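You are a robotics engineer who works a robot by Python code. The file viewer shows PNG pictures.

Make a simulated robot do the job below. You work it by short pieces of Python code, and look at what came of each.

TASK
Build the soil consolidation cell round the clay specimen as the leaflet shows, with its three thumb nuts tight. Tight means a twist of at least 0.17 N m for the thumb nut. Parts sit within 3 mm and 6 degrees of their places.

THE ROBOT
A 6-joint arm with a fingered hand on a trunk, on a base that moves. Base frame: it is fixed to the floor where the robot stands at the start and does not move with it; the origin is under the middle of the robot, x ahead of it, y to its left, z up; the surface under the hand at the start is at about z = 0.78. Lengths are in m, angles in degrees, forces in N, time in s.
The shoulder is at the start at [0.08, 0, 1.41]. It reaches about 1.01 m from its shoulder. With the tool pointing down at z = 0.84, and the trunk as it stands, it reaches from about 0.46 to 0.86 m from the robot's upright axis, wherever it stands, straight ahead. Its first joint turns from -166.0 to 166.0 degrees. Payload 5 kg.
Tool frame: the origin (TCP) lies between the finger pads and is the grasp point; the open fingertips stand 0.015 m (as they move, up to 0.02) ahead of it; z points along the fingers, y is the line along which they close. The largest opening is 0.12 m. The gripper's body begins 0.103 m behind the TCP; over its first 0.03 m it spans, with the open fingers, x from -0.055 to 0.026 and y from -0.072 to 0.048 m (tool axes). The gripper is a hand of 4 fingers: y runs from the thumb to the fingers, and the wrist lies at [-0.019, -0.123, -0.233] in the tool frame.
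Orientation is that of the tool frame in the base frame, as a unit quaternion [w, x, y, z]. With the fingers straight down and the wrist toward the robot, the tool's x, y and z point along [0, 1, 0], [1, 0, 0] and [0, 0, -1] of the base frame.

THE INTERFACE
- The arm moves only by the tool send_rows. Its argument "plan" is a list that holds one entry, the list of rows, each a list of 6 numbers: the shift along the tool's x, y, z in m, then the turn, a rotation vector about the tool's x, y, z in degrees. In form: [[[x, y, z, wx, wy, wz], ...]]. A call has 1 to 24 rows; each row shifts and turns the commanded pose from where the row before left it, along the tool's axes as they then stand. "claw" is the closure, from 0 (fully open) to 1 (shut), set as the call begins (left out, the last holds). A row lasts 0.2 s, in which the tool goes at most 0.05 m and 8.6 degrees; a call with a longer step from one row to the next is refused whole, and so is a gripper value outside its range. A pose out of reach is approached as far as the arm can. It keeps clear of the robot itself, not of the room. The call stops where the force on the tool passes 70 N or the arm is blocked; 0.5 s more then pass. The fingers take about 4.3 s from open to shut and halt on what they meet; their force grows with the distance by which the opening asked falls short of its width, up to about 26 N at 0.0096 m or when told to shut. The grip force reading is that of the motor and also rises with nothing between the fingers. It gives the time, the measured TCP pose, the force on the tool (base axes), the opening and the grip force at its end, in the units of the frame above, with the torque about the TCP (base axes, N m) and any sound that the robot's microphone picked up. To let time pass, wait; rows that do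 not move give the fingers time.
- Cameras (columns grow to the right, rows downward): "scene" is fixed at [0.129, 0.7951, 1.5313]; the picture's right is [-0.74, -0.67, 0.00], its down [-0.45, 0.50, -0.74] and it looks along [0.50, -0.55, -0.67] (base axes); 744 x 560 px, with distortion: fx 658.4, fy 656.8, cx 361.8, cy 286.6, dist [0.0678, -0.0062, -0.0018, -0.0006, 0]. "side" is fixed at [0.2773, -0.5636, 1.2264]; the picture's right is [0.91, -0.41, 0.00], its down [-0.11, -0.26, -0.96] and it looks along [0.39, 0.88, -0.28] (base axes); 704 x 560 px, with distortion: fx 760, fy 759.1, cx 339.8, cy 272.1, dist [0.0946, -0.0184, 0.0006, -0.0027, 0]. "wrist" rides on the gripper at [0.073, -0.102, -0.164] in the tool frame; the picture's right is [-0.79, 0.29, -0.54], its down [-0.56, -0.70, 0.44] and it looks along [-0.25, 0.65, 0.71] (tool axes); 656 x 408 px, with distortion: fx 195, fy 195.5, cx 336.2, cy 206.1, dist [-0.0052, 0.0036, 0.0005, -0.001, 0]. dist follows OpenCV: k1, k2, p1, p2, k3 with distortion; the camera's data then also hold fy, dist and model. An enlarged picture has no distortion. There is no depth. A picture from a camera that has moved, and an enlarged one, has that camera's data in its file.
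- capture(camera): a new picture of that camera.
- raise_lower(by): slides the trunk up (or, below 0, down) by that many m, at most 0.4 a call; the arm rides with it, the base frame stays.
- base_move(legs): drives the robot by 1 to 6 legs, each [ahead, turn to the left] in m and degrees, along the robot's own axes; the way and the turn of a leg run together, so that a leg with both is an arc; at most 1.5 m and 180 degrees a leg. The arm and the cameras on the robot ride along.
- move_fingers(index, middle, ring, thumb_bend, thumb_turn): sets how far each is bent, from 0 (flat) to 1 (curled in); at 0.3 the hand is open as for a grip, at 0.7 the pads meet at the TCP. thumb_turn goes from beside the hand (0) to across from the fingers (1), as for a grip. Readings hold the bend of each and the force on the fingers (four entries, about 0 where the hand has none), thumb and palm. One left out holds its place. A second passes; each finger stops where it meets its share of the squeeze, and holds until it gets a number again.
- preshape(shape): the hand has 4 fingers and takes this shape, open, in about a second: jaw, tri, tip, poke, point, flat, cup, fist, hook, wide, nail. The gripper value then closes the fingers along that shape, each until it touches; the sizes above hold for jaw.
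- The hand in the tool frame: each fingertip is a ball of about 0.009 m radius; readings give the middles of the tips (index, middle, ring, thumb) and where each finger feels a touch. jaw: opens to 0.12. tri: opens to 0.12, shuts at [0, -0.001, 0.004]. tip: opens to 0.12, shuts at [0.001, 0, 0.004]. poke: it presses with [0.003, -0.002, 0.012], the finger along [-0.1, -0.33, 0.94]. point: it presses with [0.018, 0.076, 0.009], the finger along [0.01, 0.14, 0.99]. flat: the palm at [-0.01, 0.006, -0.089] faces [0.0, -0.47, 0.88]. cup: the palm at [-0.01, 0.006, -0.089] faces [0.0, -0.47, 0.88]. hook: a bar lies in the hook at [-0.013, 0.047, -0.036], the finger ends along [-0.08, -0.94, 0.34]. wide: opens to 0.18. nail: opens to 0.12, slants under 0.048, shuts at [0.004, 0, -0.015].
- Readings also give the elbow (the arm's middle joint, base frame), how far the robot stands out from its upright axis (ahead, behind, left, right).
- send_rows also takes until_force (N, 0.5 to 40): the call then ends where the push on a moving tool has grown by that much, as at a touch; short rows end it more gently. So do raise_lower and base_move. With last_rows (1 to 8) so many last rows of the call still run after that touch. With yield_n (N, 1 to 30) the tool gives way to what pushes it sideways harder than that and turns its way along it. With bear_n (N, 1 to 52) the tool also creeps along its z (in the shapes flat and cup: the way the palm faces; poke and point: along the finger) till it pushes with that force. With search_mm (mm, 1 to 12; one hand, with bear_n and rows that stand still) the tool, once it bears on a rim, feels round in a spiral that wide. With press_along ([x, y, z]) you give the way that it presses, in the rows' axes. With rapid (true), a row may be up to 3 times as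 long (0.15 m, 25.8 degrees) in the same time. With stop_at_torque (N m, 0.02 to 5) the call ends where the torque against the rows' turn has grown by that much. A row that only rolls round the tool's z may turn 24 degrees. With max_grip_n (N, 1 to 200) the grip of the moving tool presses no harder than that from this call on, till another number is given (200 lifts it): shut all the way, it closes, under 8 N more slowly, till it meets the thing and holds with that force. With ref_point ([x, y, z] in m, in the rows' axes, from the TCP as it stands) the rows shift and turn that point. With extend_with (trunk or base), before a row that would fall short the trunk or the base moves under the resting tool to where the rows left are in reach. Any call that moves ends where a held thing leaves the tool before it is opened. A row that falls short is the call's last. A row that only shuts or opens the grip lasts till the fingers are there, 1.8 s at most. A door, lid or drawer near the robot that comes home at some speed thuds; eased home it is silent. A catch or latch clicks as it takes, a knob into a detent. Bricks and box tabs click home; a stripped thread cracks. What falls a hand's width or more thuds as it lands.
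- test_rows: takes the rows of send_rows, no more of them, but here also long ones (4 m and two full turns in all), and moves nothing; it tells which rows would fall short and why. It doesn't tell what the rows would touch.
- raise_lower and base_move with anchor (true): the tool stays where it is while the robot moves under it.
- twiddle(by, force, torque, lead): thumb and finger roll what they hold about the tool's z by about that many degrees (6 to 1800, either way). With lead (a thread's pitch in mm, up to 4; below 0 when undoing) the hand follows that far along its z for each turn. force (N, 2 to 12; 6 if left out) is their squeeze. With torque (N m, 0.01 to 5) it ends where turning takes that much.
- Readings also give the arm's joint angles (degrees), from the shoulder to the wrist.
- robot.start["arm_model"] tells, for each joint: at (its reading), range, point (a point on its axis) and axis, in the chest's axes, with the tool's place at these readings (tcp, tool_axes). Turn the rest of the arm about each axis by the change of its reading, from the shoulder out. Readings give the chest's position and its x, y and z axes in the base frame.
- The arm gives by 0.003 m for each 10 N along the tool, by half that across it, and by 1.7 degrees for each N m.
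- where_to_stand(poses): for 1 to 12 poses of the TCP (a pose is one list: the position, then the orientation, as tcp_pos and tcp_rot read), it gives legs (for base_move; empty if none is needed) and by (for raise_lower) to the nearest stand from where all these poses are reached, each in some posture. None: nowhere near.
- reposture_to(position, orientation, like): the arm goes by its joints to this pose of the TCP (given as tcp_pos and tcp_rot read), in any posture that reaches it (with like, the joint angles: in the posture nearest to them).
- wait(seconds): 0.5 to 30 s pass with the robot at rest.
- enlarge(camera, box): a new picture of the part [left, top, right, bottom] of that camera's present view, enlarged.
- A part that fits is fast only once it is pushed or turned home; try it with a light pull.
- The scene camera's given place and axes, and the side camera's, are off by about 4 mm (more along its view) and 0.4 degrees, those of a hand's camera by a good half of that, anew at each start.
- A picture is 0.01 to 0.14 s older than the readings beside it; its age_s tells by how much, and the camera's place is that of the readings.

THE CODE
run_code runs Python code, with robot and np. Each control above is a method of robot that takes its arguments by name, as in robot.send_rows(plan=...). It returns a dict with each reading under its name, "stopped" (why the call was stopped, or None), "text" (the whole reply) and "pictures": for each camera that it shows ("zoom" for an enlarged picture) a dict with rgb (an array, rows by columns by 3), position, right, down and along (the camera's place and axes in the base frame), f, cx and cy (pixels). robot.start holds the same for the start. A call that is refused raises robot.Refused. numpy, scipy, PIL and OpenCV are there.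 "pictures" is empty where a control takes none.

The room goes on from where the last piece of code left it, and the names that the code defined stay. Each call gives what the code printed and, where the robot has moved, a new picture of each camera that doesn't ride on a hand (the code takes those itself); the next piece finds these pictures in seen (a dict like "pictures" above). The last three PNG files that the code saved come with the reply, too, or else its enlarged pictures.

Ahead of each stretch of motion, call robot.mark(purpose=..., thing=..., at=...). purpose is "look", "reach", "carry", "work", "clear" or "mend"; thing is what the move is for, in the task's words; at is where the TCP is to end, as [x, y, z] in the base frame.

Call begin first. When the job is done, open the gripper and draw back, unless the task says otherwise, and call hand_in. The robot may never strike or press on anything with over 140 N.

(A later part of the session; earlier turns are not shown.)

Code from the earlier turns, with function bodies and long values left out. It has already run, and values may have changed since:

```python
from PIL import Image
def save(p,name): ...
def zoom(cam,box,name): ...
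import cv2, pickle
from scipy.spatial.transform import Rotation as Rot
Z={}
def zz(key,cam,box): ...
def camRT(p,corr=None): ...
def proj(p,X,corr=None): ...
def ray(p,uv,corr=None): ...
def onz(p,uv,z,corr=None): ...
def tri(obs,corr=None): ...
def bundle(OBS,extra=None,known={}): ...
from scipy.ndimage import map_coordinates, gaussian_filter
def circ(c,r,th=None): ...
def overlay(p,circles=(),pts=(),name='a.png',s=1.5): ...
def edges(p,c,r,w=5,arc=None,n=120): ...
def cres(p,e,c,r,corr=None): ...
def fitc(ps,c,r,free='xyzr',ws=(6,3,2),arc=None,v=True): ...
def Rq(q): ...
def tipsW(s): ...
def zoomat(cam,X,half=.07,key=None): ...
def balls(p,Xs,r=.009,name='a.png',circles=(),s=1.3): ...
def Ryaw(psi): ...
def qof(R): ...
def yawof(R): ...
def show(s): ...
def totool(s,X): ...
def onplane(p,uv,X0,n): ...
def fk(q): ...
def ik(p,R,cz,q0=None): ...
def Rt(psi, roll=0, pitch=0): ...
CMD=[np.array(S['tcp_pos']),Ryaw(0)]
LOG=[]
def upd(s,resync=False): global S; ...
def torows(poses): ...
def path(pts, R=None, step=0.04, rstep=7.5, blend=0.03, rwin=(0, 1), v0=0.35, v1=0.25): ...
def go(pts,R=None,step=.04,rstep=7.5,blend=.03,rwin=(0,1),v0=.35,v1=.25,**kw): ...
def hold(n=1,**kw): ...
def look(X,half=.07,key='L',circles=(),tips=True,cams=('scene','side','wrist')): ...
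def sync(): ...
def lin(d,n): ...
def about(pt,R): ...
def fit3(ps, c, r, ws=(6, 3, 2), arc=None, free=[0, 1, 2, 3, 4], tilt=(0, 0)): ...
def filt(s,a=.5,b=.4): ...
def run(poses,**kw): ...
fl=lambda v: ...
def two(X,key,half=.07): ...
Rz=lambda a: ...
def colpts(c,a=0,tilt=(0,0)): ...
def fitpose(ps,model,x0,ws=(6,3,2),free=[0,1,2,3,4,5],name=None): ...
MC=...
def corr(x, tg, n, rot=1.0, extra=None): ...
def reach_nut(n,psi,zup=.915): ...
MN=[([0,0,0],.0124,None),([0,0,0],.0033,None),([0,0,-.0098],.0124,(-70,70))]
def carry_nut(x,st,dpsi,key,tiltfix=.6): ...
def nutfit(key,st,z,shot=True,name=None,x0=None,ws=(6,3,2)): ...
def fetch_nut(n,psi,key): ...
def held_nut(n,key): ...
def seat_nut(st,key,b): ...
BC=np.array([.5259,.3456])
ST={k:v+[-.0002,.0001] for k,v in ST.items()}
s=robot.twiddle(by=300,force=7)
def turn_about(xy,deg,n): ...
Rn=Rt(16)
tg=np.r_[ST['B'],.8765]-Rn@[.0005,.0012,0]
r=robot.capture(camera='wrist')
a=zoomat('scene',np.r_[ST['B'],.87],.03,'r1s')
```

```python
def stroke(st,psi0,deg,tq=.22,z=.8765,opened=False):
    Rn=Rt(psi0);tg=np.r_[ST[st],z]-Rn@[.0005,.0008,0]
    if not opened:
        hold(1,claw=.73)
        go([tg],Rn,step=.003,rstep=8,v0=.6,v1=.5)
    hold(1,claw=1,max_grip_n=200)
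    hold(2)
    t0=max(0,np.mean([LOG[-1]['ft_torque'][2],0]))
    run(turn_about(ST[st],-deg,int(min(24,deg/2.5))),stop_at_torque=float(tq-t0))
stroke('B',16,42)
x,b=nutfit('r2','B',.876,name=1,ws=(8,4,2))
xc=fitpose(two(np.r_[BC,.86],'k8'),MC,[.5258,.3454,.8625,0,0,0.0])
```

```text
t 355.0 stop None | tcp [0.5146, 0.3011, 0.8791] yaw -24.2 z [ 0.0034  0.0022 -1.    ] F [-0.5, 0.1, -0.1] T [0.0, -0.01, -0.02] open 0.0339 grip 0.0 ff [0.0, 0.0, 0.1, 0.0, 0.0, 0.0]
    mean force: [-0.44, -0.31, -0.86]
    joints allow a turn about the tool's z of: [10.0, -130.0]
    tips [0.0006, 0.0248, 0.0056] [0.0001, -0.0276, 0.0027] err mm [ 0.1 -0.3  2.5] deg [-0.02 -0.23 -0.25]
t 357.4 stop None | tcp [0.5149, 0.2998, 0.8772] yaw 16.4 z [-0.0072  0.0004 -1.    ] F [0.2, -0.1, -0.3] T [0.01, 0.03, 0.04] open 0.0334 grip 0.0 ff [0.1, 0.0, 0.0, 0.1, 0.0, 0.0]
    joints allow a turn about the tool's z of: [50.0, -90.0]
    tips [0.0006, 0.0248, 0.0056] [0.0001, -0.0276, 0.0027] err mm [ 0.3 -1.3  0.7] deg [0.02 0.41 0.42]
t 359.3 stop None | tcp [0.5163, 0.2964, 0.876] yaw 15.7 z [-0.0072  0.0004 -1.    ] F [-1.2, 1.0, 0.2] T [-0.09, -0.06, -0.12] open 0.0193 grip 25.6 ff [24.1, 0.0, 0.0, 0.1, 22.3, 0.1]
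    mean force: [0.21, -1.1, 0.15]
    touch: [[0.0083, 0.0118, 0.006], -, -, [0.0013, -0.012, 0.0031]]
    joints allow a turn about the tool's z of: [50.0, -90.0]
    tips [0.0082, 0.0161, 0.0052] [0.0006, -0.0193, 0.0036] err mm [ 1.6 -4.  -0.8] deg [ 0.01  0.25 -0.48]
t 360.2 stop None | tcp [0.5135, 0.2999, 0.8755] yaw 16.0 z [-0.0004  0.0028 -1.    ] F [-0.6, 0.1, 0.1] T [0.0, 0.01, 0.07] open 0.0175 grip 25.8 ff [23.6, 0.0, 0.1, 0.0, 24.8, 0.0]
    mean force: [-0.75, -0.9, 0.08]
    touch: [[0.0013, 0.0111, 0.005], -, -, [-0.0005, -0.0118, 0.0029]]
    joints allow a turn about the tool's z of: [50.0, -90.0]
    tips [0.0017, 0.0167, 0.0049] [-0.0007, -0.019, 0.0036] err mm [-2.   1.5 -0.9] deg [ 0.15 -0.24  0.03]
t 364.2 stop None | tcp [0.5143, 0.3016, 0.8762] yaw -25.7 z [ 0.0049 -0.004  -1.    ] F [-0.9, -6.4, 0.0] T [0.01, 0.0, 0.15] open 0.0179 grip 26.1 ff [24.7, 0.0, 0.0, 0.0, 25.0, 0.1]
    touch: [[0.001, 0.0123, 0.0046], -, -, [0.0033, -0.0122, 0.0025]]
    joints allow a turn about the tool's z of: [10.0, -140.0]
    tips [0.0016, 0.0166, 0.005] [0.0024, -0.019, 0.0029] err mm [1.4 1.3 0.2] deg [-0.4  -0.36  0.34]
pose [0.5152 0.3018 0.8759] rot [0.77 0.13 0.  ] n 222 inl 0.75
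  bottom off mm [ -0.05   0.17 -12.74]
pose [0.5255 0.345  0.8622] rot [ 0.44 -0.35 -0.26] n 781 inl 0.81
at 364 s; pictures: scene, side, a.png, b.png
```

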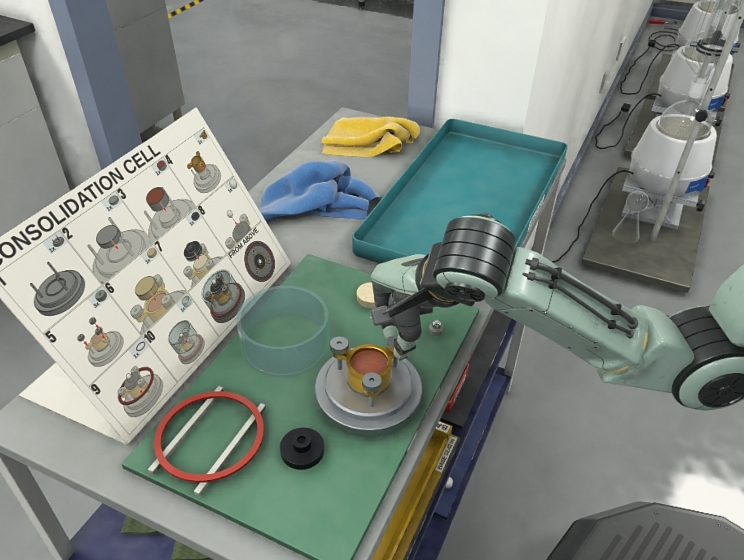

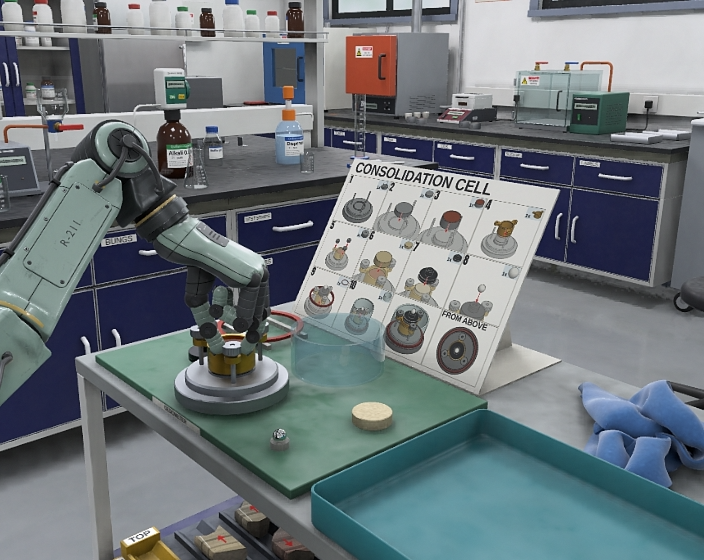

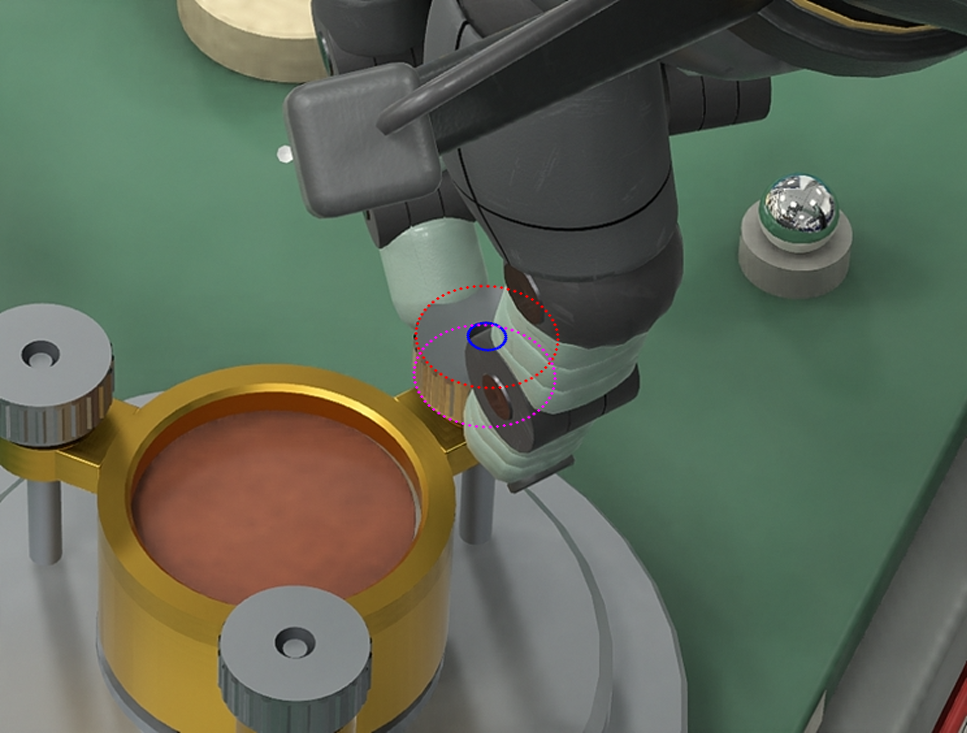

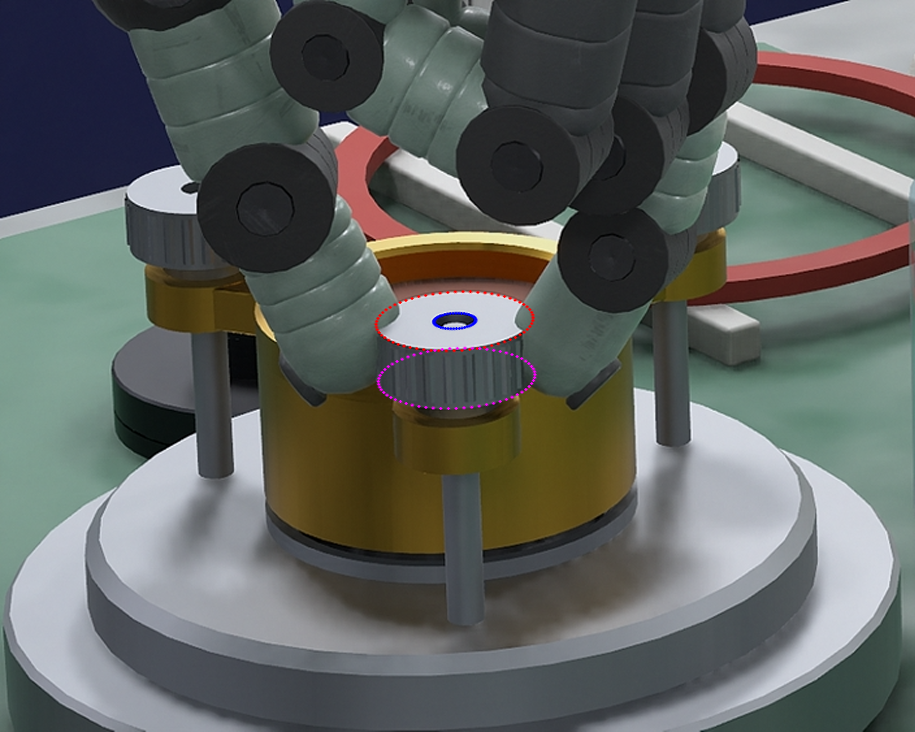

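```python
def stroke(st,psi0,deg,tq=.23,z=.8765,opened=False,g=18):
    Rn=Rt(psi0);tg=np.r_[ST[st],z]-Rn@[.0005,.0008,0]
    if not opened:
        hold(1,claw=.73)
        go([tg],Rn,step=.003,rstep=8,v0=.6,v1=.5)
    hold(1,claw=1,max_grip_n=g)
    run(turn_about(ST[st],-deg,int(min(24,deg/2.5))),stop_at_torque=float(tq))
stroke('B',16,42)
x,b=nutfit('r3','B',.876,name=1,ws=(8,4,2))
xc=fitpose(two(np.r_[BC,.86],'k8'),MC,[.5258,.3454,.8625,0,0,0.0])
```

```text
t 366.1 stop None | tcp [0.5141, 0.3018, 0.8771] yaw -25.7 z [ 0.0045  0.0004 -1.    ] F [0.6, 0.0, -0.4] T [-0.01, -0.02, 0.03] open 0.0323 grip 0.0 ff [0.0, 0.0, 0.1, 0.1, 0.1, 0.0]
    mean force: [-0.69, -1.39, -0.03]
    joints allow a turn about the tool's z of: [10.0, -140.0]
    tips [0.0011, 0.0256, 0.0053] [0.0012, -0.0267, 0.0032] err mm [0.5 0.8 1. ] deg [ 0.02 -0.19  0.2 ]
t 368.4 stop None | tcp [0.5146, 0.3018, 0.8768] yaw 15.8 z [-0.0004  0.0028 -1.    ] F [-0.4, -0.2, -0.8] T [0.03, 0.01, -0.02] open 0.0323 grip 0.2 ff [0.0, 0.0, 0.1, 0.1, 0.0, 0.0]
    joints allow a turn about the tool's z of: [50.0, -90.0]
    tips [0.0011, 0.0256, 0.0053] [0.0012, -0.0267, 0.0032] err mm [0.  0.7 0.3] deg [ 0.16  0.02 -0.15]
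t 370.3 stop None | tcp [0.5143, 0.3013, 0.8766] yaw 15.8 z [-0.0004  0.0028 -1.    ] F [1.4, -0.4, -0.3] T [0.0, -0.01, -0.08] open 0.0184 grip 17.8 ff [16.7, 0.1, 0.0, 0.0, 15.8, 0.0]
    mean force: [0.35, -0.22, 0.19]
    touch: [[0.0017, 0.011, 0.0047], -, -, [0.0001, -0.013, 0.0037]]
    joints allow a turn about the tool's z of: [50.0, -90.0]
    tips [0.0014, 0.0174, 0.005] [-0.0002, -0.0197, 0.0031] err mm [-0.3 -0.1 -0. ] deg [ 0.1   0.01 -0.09]
t 375.1 stop None | tcp [0.5152, 0.3039, 0.8758] yaw -25.8 z [ 0.003   0.0066 -1.    ] F [2.6, 3.4, 0.4] T [0.04, -0.01, 0.09] open 0.018 grip 18.4 ff [16.3, 0.0, 0.0, 0.1, 14.9, 0.0]
    touch: [[-0.0003, 0.0107, 0.0051], -, -, [0.0014, -0.0108, 0.0025]]
    joints allow a turn about the tool's z of: [10.0, -140.0]
    tips [0.0027, 0.0162, 0.005] [0.0049, -0.0182, 0.0028] err mm [ 0.8  1.9 -0.8] deg [ 0.29 -0.11  0.27]
pose [0.5151 0.3018 0.8758] rot [ 0.86 -0.08  0.  ] n 197 inl 0.72
  bottom off mm [ -0.1    0.26 -12.81]
pose [0.5262 0.3451 0.8622] rot [ 0.51 -0.31  0.19] n 759 inl 0.8
at 375 s; pictures: scene, side, a.png, b.png
```

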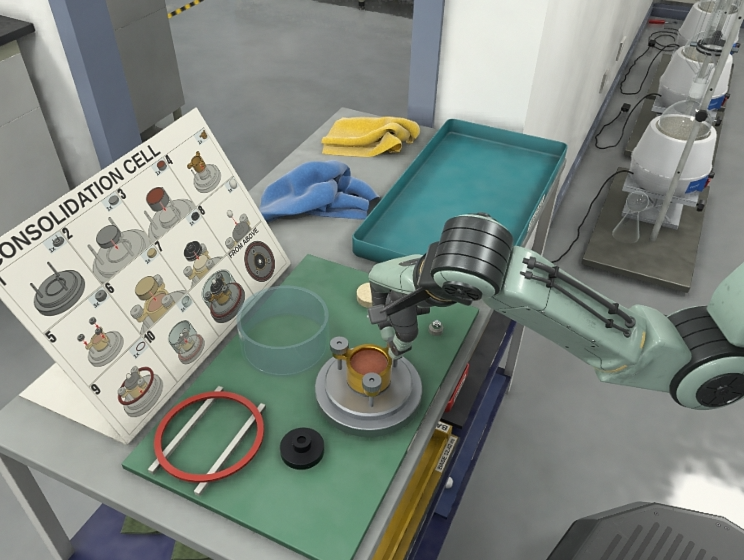

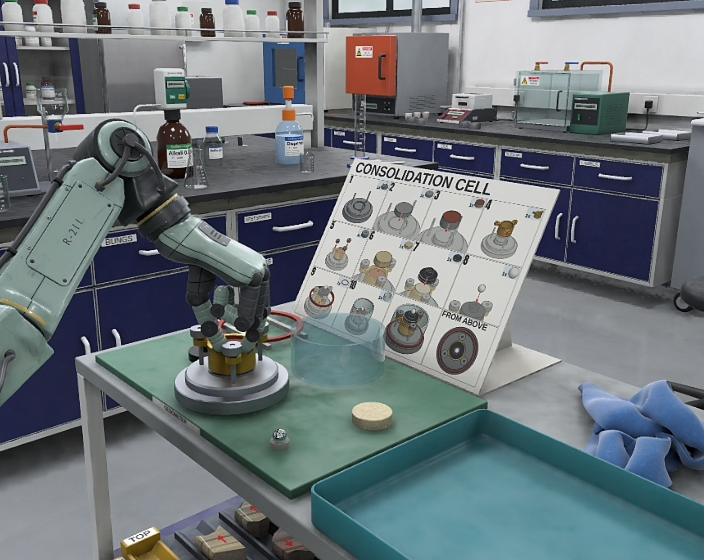

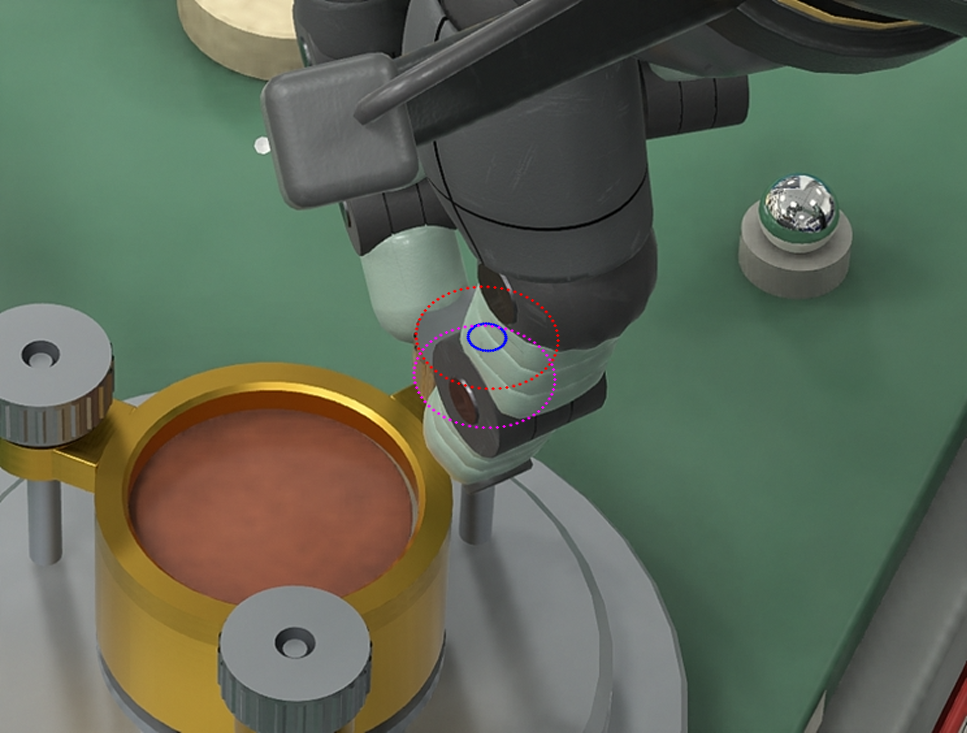

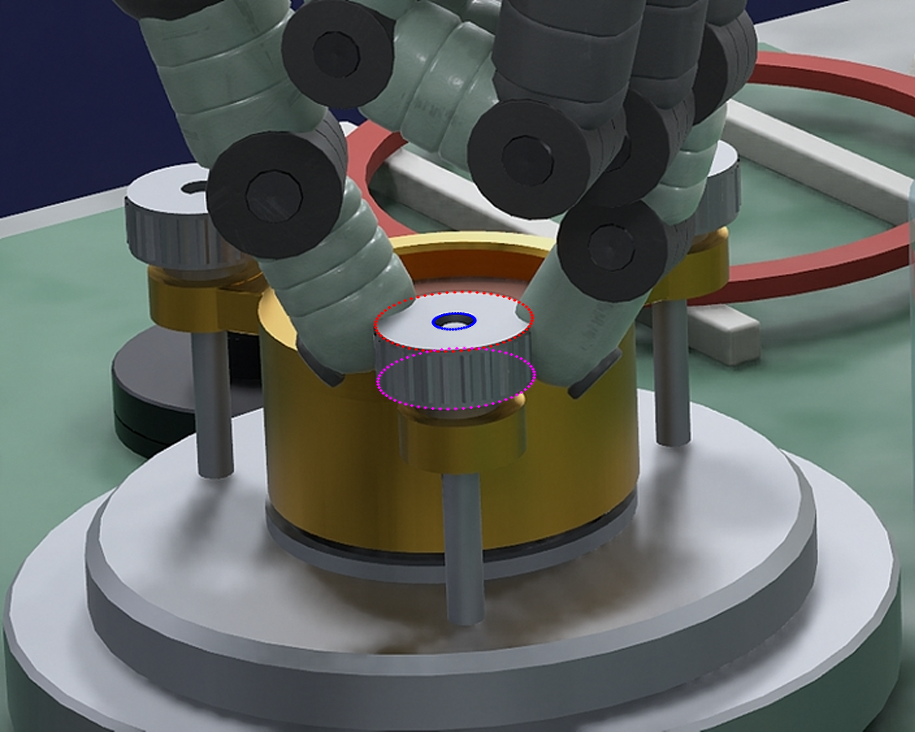

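```python
for i in range(4):
    s=robot.wait(seconds=.5);print(s['clock'],s['tcp_pos'],s['wrist_force'],s['ft_torque'],s['fingertips'][0],s['fingertips'][3],s['finger forces'])
print(s['text'])
```

```text
375.6 [0.5151, 0.3037, 0.8759] [3.5, 4.8, 0.5] [0.02, -0.01, 0.04] [0.0027, 0.0162, 0.005] [0.0054, -0.0184, 0.0031] [16.4, 0.1, 0.0, 0.1, 14.9, 0.0]
376.1 [0.5151, 0.3037, 0.8759] [3.6, 4.9, 0.1] [0.02, -0.04, 0.02] [0.0027, 0.0162, 0.005] [0.0054, -0.0184, 0.0031] [15.8, 0.0, 0.0, 0.0, 15.1, 0.0]
376.6 [0.5152, 0.3039, 0.8759] [3.3, 5.4, 1.0] [0.02, -0.02, 0.04] [0.0027, 0.0162, 0.005] [0.0033, -0.0181, 0.0034] [15.8, 0.1, 0.0, 0.0, 15.1, 0.0]
377.1 [0.5152, 0.3041, 0.876] [3.2, 5.5, 0.2] [0.02, -0.02, -0.02] [0.0027, 0.0162, 0.005] [0.0033, -0.0181, 0.0034] [15.6, 0.1, 0.0, 0.0, 15.4, 0.0]
clock: 377.1
tcp_pos: [0.5152, 0.3041, 0.876]
tcp_rot: [-0.002, 0.847, 0.531, 0.001]
wrist_force: [3.2, 5.5, 0.2]
mean force: [3.72, 5.11, 0.03]
ft_torque: [0.02, -0.02, -0.02]
opening: 0.0177
gripper_force: 17.9
shape: tip
bend: [0.65, 1.0, 1.0, 0.64, 1.0]
finger forces: [15.6, 0.1, 0.0, 0.0, 15.4, 0.0]
fingertips: [[0.0027, 0.0162, 0.005], [-0.0109, -0.0034, -0.0702], [-0.0328, -0.0048, -0.0761], [0.0033, -0.0181, 0.0034]]
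touch: [[0.0014, 0.0112, 0.0054], -, -, [0.0008, -0.0108, 0.0035]]
joint angles: [-47.0, 18.8, 0.0, 107.9, -37.5, -109.5, 54.6]
elbow: [0.1943, 0.1236, 0.9377]
trunk travel left (down, up): [-0.59, 0.25]
robot x, y, heading: [-0.0024, 0.0034, 0.1]
stands out: [0.568, 0.296, 0.441, 0.338]
chest position: [0.0011, 0.0002, 1.3113]
chest axes: [[1.0, 0.0001, -0.0005], [-0.0001, 1.0, -0.0008], [0.0005, 0.0008, 1.0]]
at 377 s; pictures: scene, side
```

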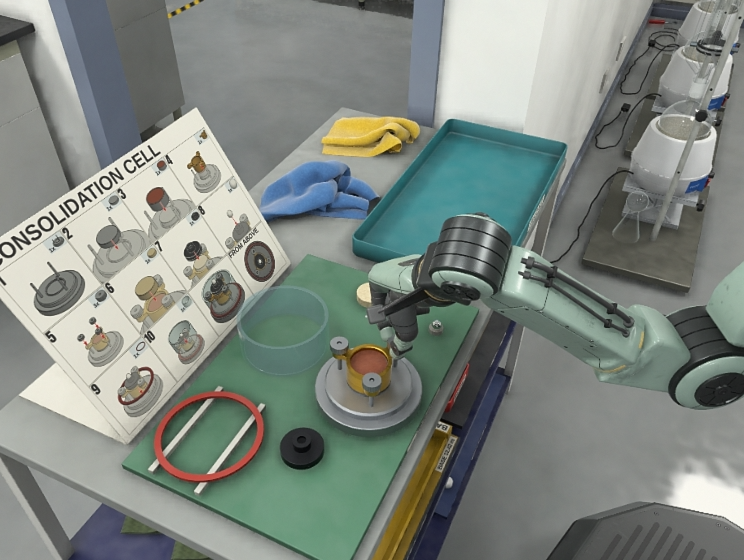

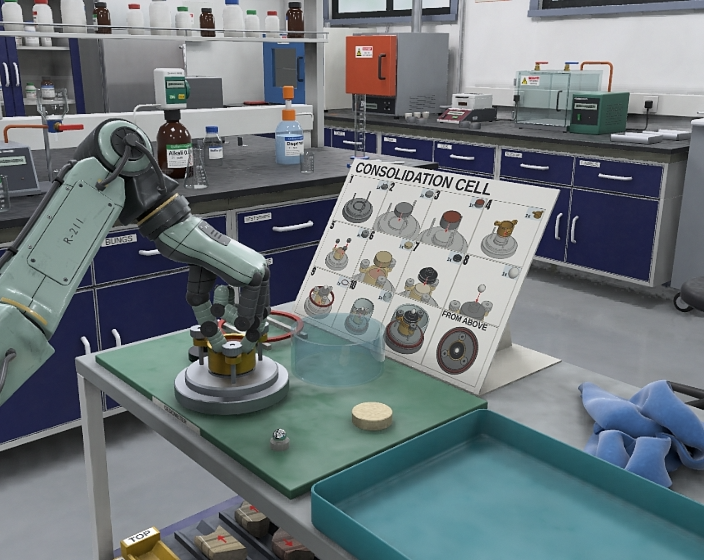

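```python
def stroke(st,psi0,deg,tq=.25,z=.8760,opened=False,g=20,rate=8):
    Rn=Rt(psi0);tg=np.r_[ST[st],z]-Rn@[.0008,.0008,0]
    if not opened:
        hold(1,claw=.73)
        go([tg],Rn,step=.003,rstep=8.4,v0=.8,v1=.6)
    hold(1,claw=1,max_grip_n=g)
    s=run(turn_about(ST[st],-deg,int(np.ceil(deg/rate))),stop_at_torque=float(tq))
    return s
stroke('B',14,40)
x,b=nutfit('r4','B',.876,name=1,ws=(8,4,2))
xc=fitpose(two(np.r_[BC,.86],'k8'),MC,[.5258,.3454,.8625,0,0,0.0])
```

```text
t 379.1 stop None | tcp [0.5152, 0.3034, 0.8763] yaw -25.8 z [-0.0011  0.0017 -1.    ] F [-1.0, -0.5, -0.5] T [0.03, -0.02, 0.01] open 0.034 grip 0.0 ff [0.0, 0.0, 0.0, 0.1, 0.1, 0.0]
    mean force: [1.18, 1.14, -0.42]
    joints allow a turn about the tool's z of: [10.0, -140.0]
    tips [0.0009, 0.0258, 0.0048] [0.0011, -0.0271, 0.0031] err mm [0.4 0.5 0.1] deg [-0.11  0.16  0.16]
t 381.2 stop None | tcp [0.5135, 0.3015, 0.8759] yaw 14.1 z [-0.0009 -0.0044 -1.    ] F [0.0, 0.0, -0.3] T [-0.02, 0.01, 0.0] open 0.034 grip 0.0 ff [0.0, 0.0, 0.0, 0.0, 0.1, 0.1]
    joints allow a turn about the tool's z of: [50.0, -100.0]
    tips [0.0009, 0.0258, 0.0048] [0.0011, -0.0271, 0.0031] err mm [-1.1  0.7 -0.1] deg [-0.25  0.05  0.13]
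t 383.2 stop None | tcp [0.5128, 0.3006, 0.8757] yaw 14.0 z [ 0.0019 -0.004  -1.    ] F [2.3, 0.8, 1.1] T [0.03, -0.07, -0.04] open 0.0178 grip 20.2 ff [20.2, 0.0, 0.1, 0.0, 17.4, 0.0]
    mean force: [1.3, 0.14, 0.08]
    touch: [[0.0014, 0.0109, 0.0049], -, -, [-0.0005, -0.0135, 0.003]]
    joints allow a turn about the tool's z of: [50.0, -100.0]
    tips [0.0022, 0.0172, 0.0048] [-0.0001, -0.0199, 0.0029] err mm [-1.3 -0.6 -0.2] deg [-0.13 -0.13 -0.08]
t 384.7 stop None | tcp [0.5147, 0.3023, 0.8761] yaw -25.9 z [-0.0006 -0.0028 -1.    ] F [3.2, -0.4, 0.7] T [0.02, -0.09, 0.16] open 0.0168 grip 20.3 ff [22.3, 0.0, 0.0, 0.0, 18.9, 0.0]
    touch: [[-0.0001, 0.0108, 0.0045], -, -, [-0.0022, -0.0134, 0.0013]]
    joints allow a turn about the tool's z of: [10.0, -140.0]
    tips [0.002, 0.0167, 0.0047] [-0.004, -0.0205, 0.002] err mm [1.4 0.1 0.3] deg [-0.02 -0.04  0.09]
pose [0.5151 0.3017 0.8758] rot [ 0.75 -0.49  0.  ] n 232 inl 0.79
  bottom off mm [ -0.03   0.13 -12.78]
pose [0.5265 0.3453 0.8622] rot [ 0.49 -0.31 -0.  ] n 768 inl 0.82
at 385 s; pictures: scene, side, a.png, b.png
```

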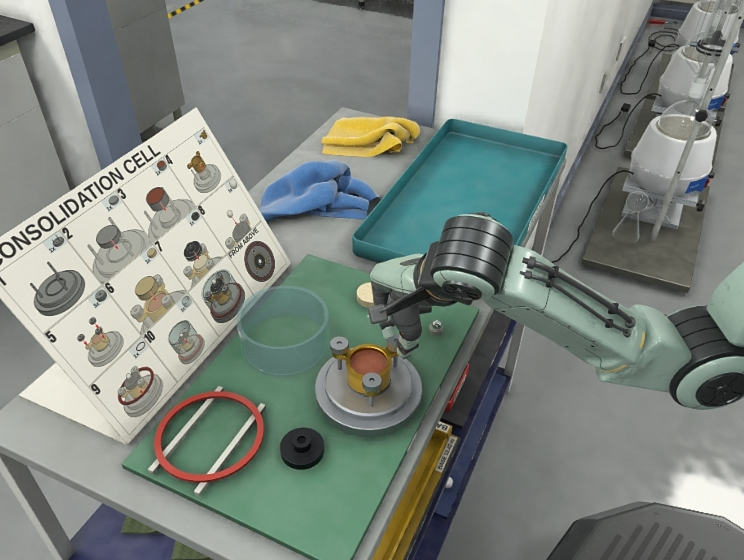

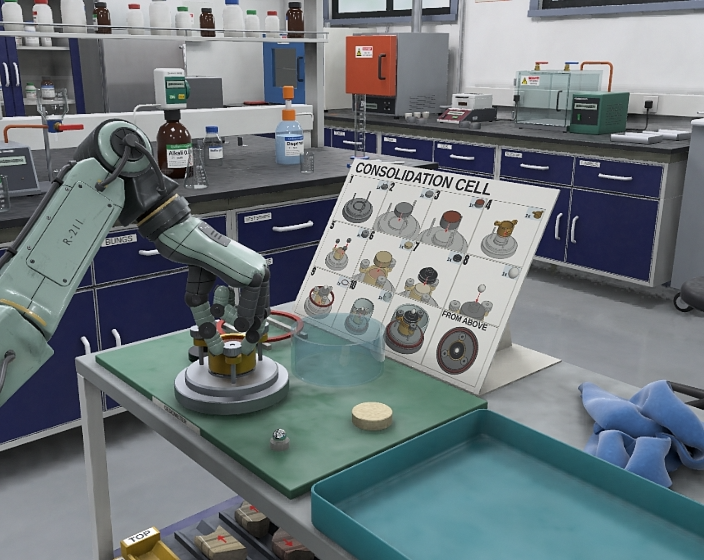

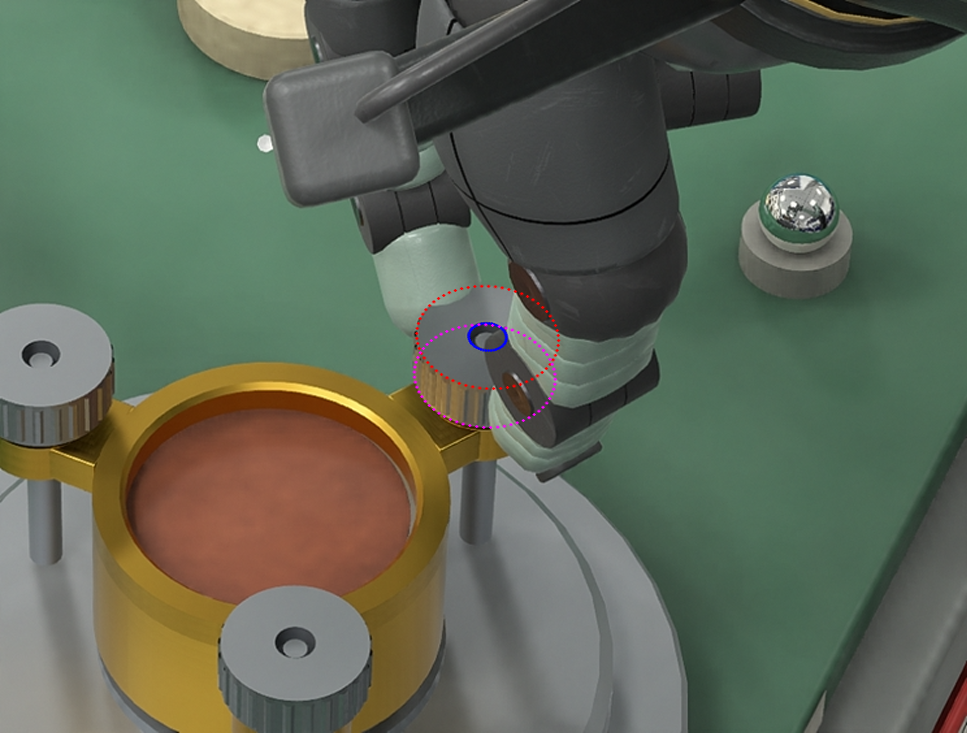

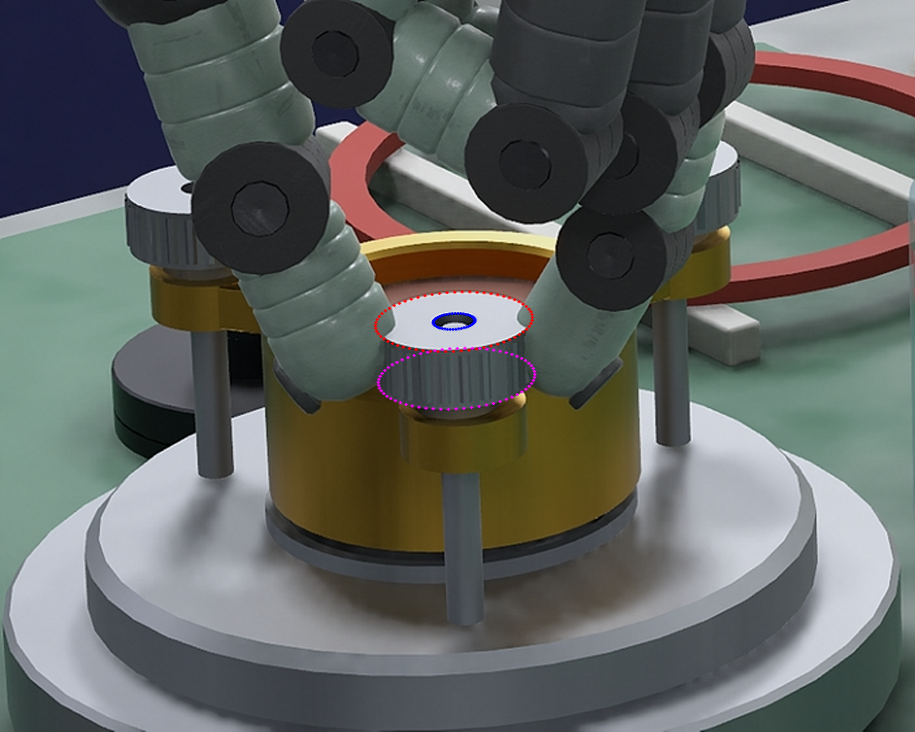

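```python
def unwrap(p,xy,z0=.8660,z1=.8790,a=(-75,75),r=.0125):
    R,t=camRT(p);a0=np.arctan2(t[1]-xy[1],t[0]-xy[0]);th=a0+np.radians(np.linspace(*a,900));zs=np.linspace(z1,z0,130)
    X=np.array([circ([xy[0],xy[1],z],r,th) for z in zs]);u=proj(p,X.reshape(-1,3)).reshape(len(zs),-1,2).astype(np.float32)
    return cv2.remap(np.ascontiguousarray(p['rgb']),u[...,0],u[...,1],cv2.INTER_CUBIC)
ks=['q3side','q4side','r1','r2side','r3side','r4side']
U=[unwrap(Z[k],ST['B']) for k in ks]
def topz(u):
    g=u[:,250:650].astype(float).mean((1,2));d=-np.diff(gaussian_filter(g,1));j=d[10:60].argmax()+10;w=np.clip(d[j-4:j+5],0,None)
    return .8790-((w*np.arange(j-4,j+5)).sum()/w.sum()+.5)*.013/129
for k,u in zip(ks,U): print(k,round(topz(u)*1000,3))
Image.fromarray(np.clip(np.vstack(U).astype(float)*2-40,0,255).astype(np.uint8)).save('a.png')
```

```text
q3side 877.341
q4side 876.137
r1 876.029
r2side 875.992
r3side 875.935
r4side 875.92
at 385 s; pictures: a.png
```

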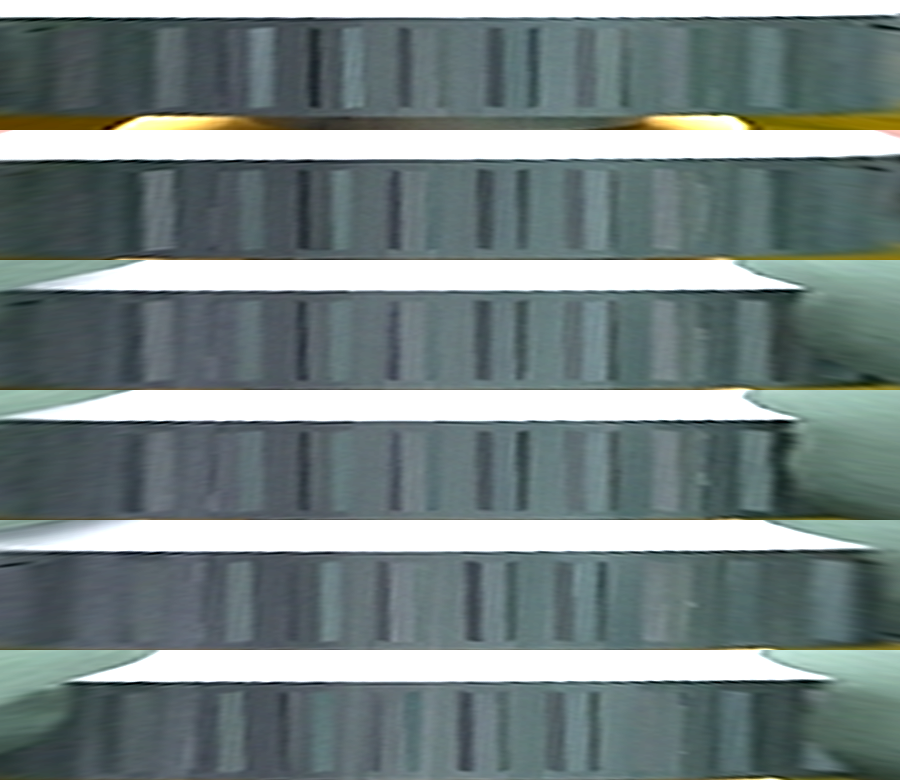

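```python
ks=['q4side','r0','r1','r2side','r3side','r4side']
def plane_crop(p,xy,z0=.848,z1=.884,w=.018,n=330):
    R,t=camRT(p);rt=R[:,0];s=np.linspace(-w,w,n);zs=np.linspace(z1,z0,n)
    X=np.array([[[xy[0]+a*rt[0],xy[1]+a*rt[1],z] for a in s] for z in zs]);u=proj(p,X.reshape(-1,3)).reshape(n,n,2).astype(np.float32)
    return cv2.remap(np.ascontiguousarray(p['rgb']),u[...,0],u[...,1],cv2.INTER_CUBIC)
C=[plane_crop(Z[k],ST['B']) for k in ks]
def edgez(c,rows,cols=(140,190),z0=.848,z1=.884):
    g=c[:,cols[0]:cols[1]].astype(float).mean(1);d=np.linalg.norm(np.diff(gaussian_filter(g,(1,0)),axis=0),axis=1);j=d[rows[0]:rows[1]].argmax()+rows[0];w=d[j-3:j+4]
    return round(1000*(z1-((w*np.arange(j-3,j+4)).sum()/w.sum()+.5)*(z1-z0)/329),3)
for k,c in zip(ks,C): print(k,edgez(c,(20,45)),edgez(c,(105,130)),edgez(c,(280,312)))
Image.fromarray(np.vstack([np.hstack(C[:3]),np.hstack(C[3:])])).save('a.png')
U=[unwrap(Z[k],ST['B']) for k in ks]
Image.fromarray(np.clip(np.vstack(U).astype(float)*2-40,0,255).astype(np.uint8)).save('b.png')
```

```text
q4side 880.958 871.183 849.842
r0 880.882 871.269 849.894
r1 880.791 871.094 849.745
r2side 880.749 871.058 849.741
r3side 880.726 870.998 849.751
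r4side 880.698 870.972 849.79
at 385 s; pictures: a.png, b.png
```

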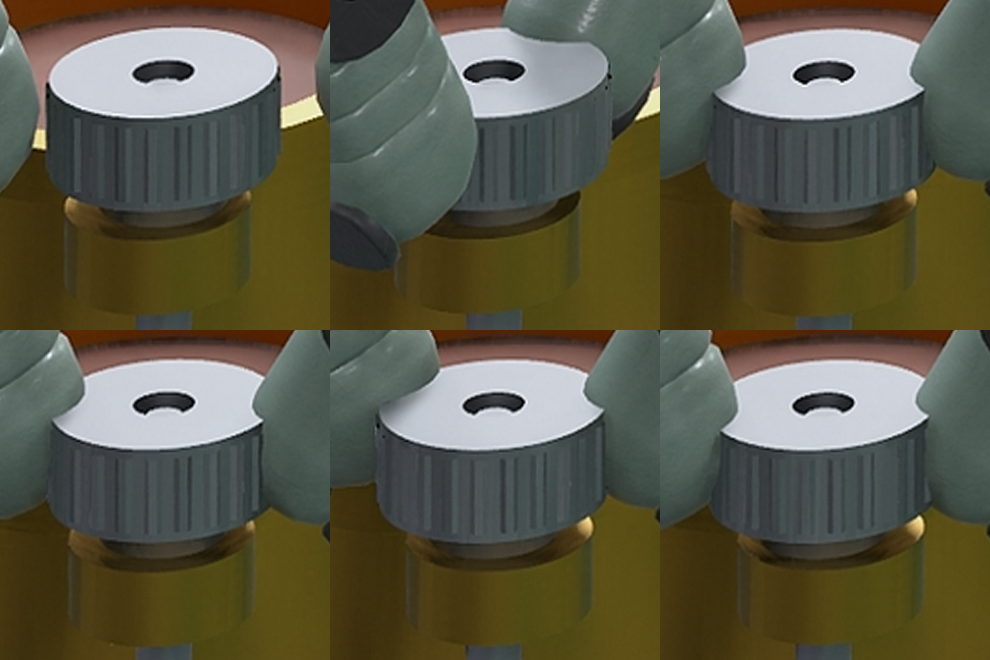

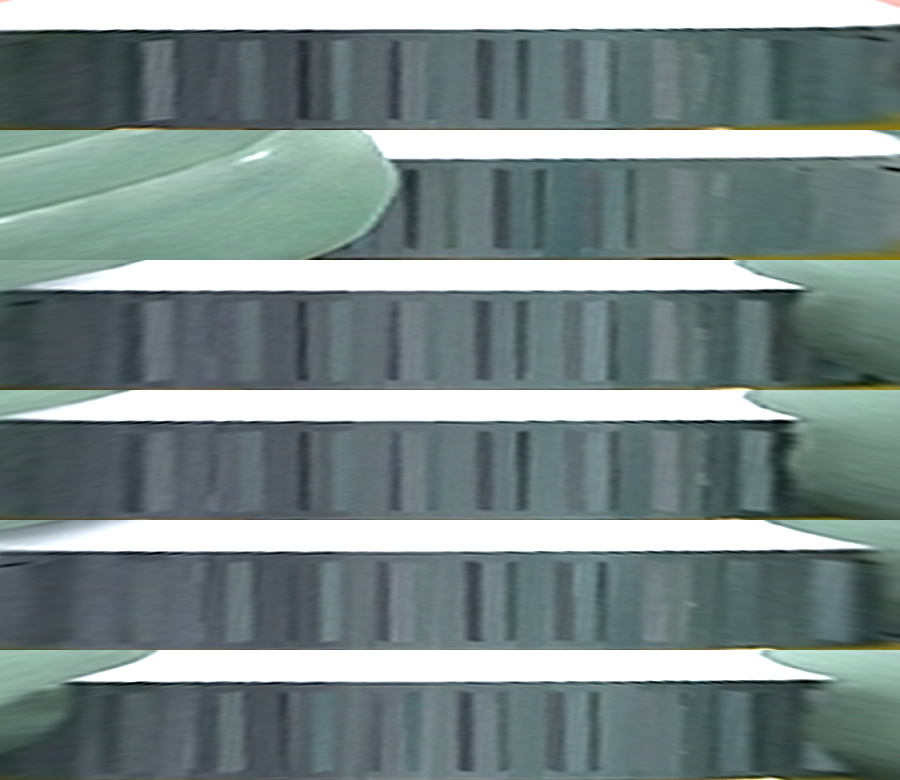

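```python
def nuth(st,key):
    p=zoomat('side',np.r_[ST[st],.87],.03,key)
    x=fitc([p],np.r_[ST[st],.8762],.0124,free='z',ws=(6,3,2),v=False);print(st,'top z mm',round(x[2]*1000,2));return p
def goto_nut(st,psi,z=.8762):
    robot.mark(purpose='clear',thing='thumb nut',at=fl(np.r_[CMD[0][:2],.905]))
    hold(1,claw=.72)
    Rn=Rt(psi);tg=np.r_[ST[st],z]-Rn@[.0008,.0008,0]
    robot.mark(purpose='reach',thing='thumb nut',at=fl(tg))
    p0=CMD[0].copy();R0=CMD[1].copy();rv=Rot.from_matrix(Rn@R0.T).as_rotvec();n=max(4,int(np.ceil(np.degrees(np.linalg.norm(rv))/8)))
    ps=[(p0+[0,0,h],R0) for h in (.007,.02)]
    for i in range(n):
        u=(i+1)/n;ps.append((np.r_[(p0+(tg-p0)*(3*u*u-2*u**3))[:2],.904+.006*np.sin(np.pi*u)],Rot.from_rotvec(rv*u).as_matrix()@R0))
    ps+=[(tg+[0,0,h],Rn) for h in (.021,.013,.006,.002,0)]
    run(ps)
    robot.mark(purpose='work',thing='thumb nut',at=fl(tg))
for st in 'ABC': nuth(st,'t0'+st)
goto_nut('A',104,.8768)
look(np.r_[ST['A'],.87],half=.05,key='t1',circles=[(np.r_[ST['A'],.8767],.0124)]);
for st in 'ABC': nuth(st,'t1'+st)
```

```text
A top z mm 876.59
B top z mm 875.88
C top z mm 876.39
t 386.2 stop None | tcp [0.5131, 0.3023, 0.8765] yaw -26.0 z [-0.0051 -0.0032 -1.    ] F [0.2, -0.5, 0.2] T [-0.03, -0.04, 0.03] open 0.0358 grip 0.0 ff [0.0, 0.1, 0.0, 0.0, 0.0, 0.0]
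    mean force: [1.07, -0.11, -0.23]
    joints allow a turn about the tool's z of: [10.0, -140.0]
    tips [0.0014, 0.0273, 0.0044] [-0.0018, -0.0271, 0.0028] err mm [-0.9  0.   0.5] deg [-0.04  0.23 -0.04]
t 391.8 stop None | tcp [0.5709, 0.3581, 0.8765] yaw 103.8 z [ 0.0015  0.0042 -1.    ] F [0.6, -0.3, -0.3] T [-0.01, -0.01, -0.02] open 0.0356 grip 0.1 ff [0.0, 0.1, 0.0, 0.0, 0.0, 0.0]
    joints allow a turn about the tool's z of: [150.0, -30.0]
    tips [0.0011, 0.0257, 0.0051] [0.0, -0.0271, 0.0033] err mm [ 0.9  0.5 -0.3] deg [ 0.24 -0.09 -0.22]
A top z mm 876.68
B top z mm 876.17
C top z mm 876.4
at 398 s; pictures: scene, side, a.png, b.png, c.png
```

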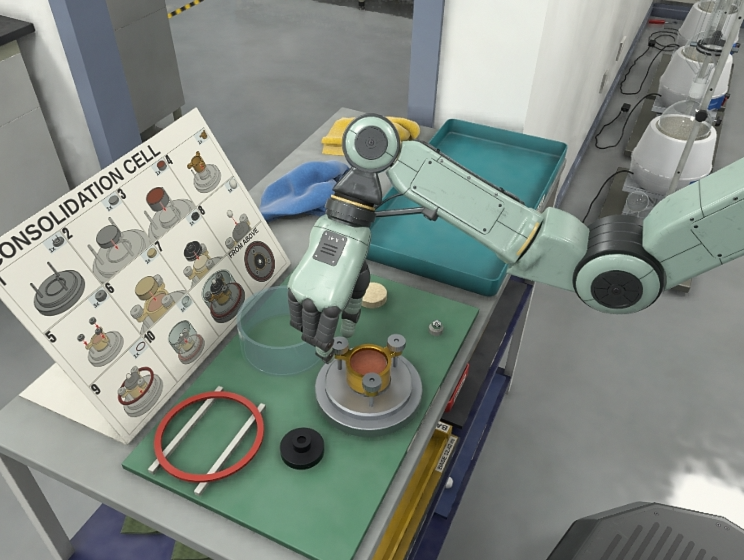

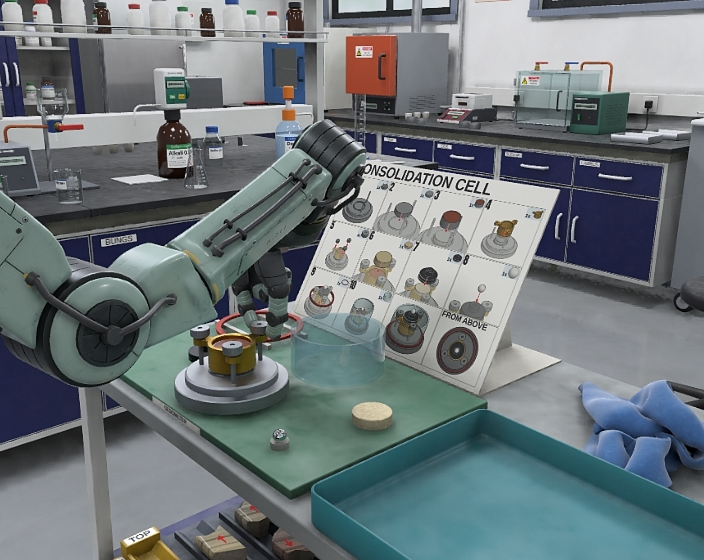

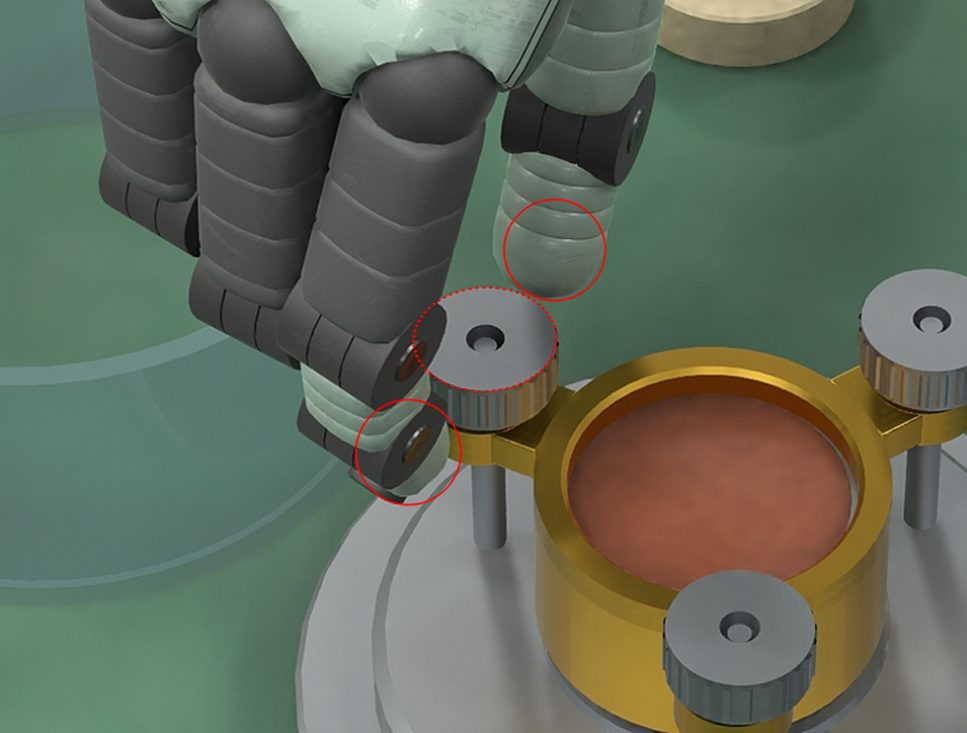

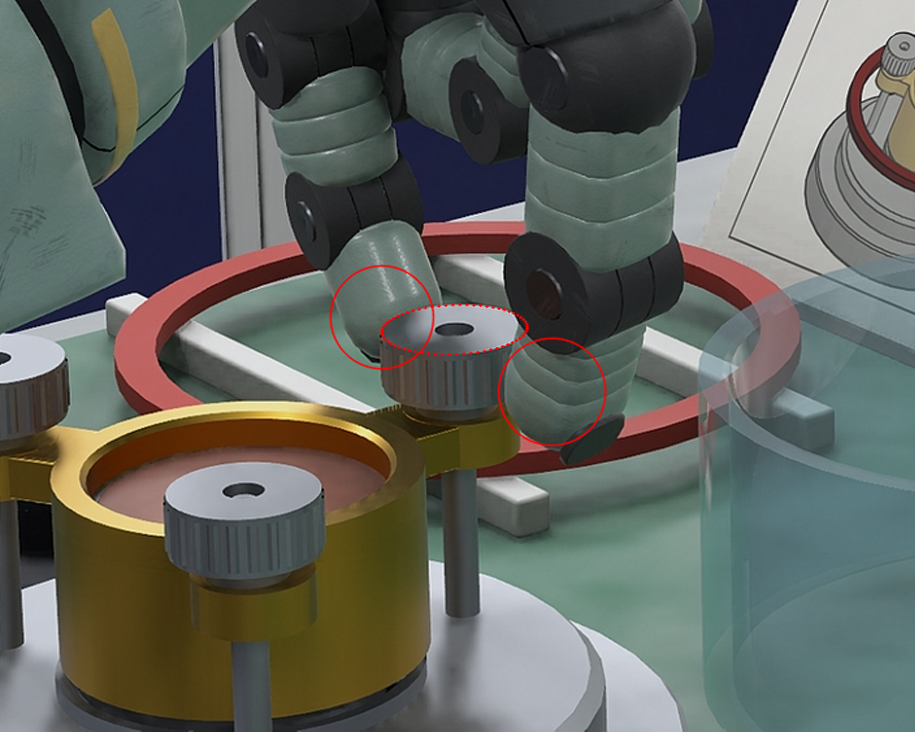

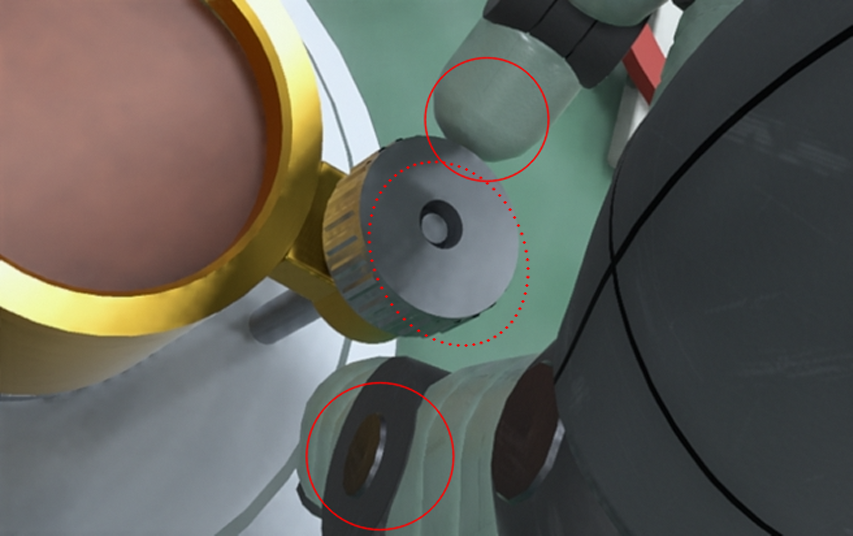

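```python
p=nuth('B','t2B')
ks=['r4side','t0B','t1B','t2B']
C=[plane_crop(Z[k],ST['B']) for k in ks]
for k,c in zip(ks,C): print(k,edgez(c,(20,45)),edgez(c,(105,130)),edgez(c,(280,312)))
Image.fromarray(np.hstack(C)).save('a.png')
U=[unwrap(Z[k],ST['B']) for k in ks]
Image.fromarray(np.clip(np.vstack(U).astype(float)*2-40,0,255).astype(np.uint8)).save('b.png')
def wnut(k,uv,z):
    p=Z[k];X=onz(p,np.array(uv)/1.3,z)
    x=fitpose([p],MN[:2],np.r_[X,0,0,0],free=[0,1,2],ws=(6,3,2));print(k,'tool',totool(p['S'],x[:3])*1000,'fixed z',totool(p['S'],X)*1000)
wnut('n2wrist',(393,272),.8065);wnut('n3wrist',(444,247),.8943);wnut('m3wrist',(450,237),.8936);wnut('p3wrist',(453,249),.8933);wnut('q3wrist',(452,261),.8772);wnut('t1wrist',(441,224),.8767)
```

```text
B top z mm 876.17
r4side 880.698 870.972 849.79
t0B 880.667 870.95 849.784
t1B 880.973 871.226 850.146
t2B 880.971 871.218 850.115
pose [0.5307 0.2359 0.8059] rot [0. 0. 0.] n 72 inl 0.76
n2wrist tool [1.831  3.3225 4.4023] fixed z [2.0153 2.8189 3.7864]
pose [0.492  0.3774 0.8918] rot [0. 0. 0.] n 67 inl 0.94
n3wrist tool [1.774  2.2723 5.1311] fixed z [2.7078 0.6104 2.5899]
pose [0.5674 0.3584 0.8938] rot [0. 0. 0.] n 75 inl 0.87
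m3wrist tool [3.4196 1.3094 0.6802] fixed z [3.2012 1.3418 0.9043]
pose [0.5146 0.3026 0.8945] rot [0. 0. 0.] n 78 inl 0.81
p3wrist tool [ 4.0661 -1.759   1.2839] fixed z [ 3.4611 -1.1478  2.4967]
pose [0.5139 0.3021 0.8781] rot [0. 0. 0.] n 89 inl 0.94
q3wrist tool [ 1.5932 -0.7691 -1.763 ] fixed z [ 1.1894 -0.2511 -0.9093]
pose [0.5656 0.3594 0.8778] rot [0. 0. 0.] n 87 inl 0.93
t1wrist tool [ 4.8785  2.5354 -1.3387] fixed z [ 4.3406  3.2125 -0.1987]
at 403 s; pictures: a.png, b.png
```

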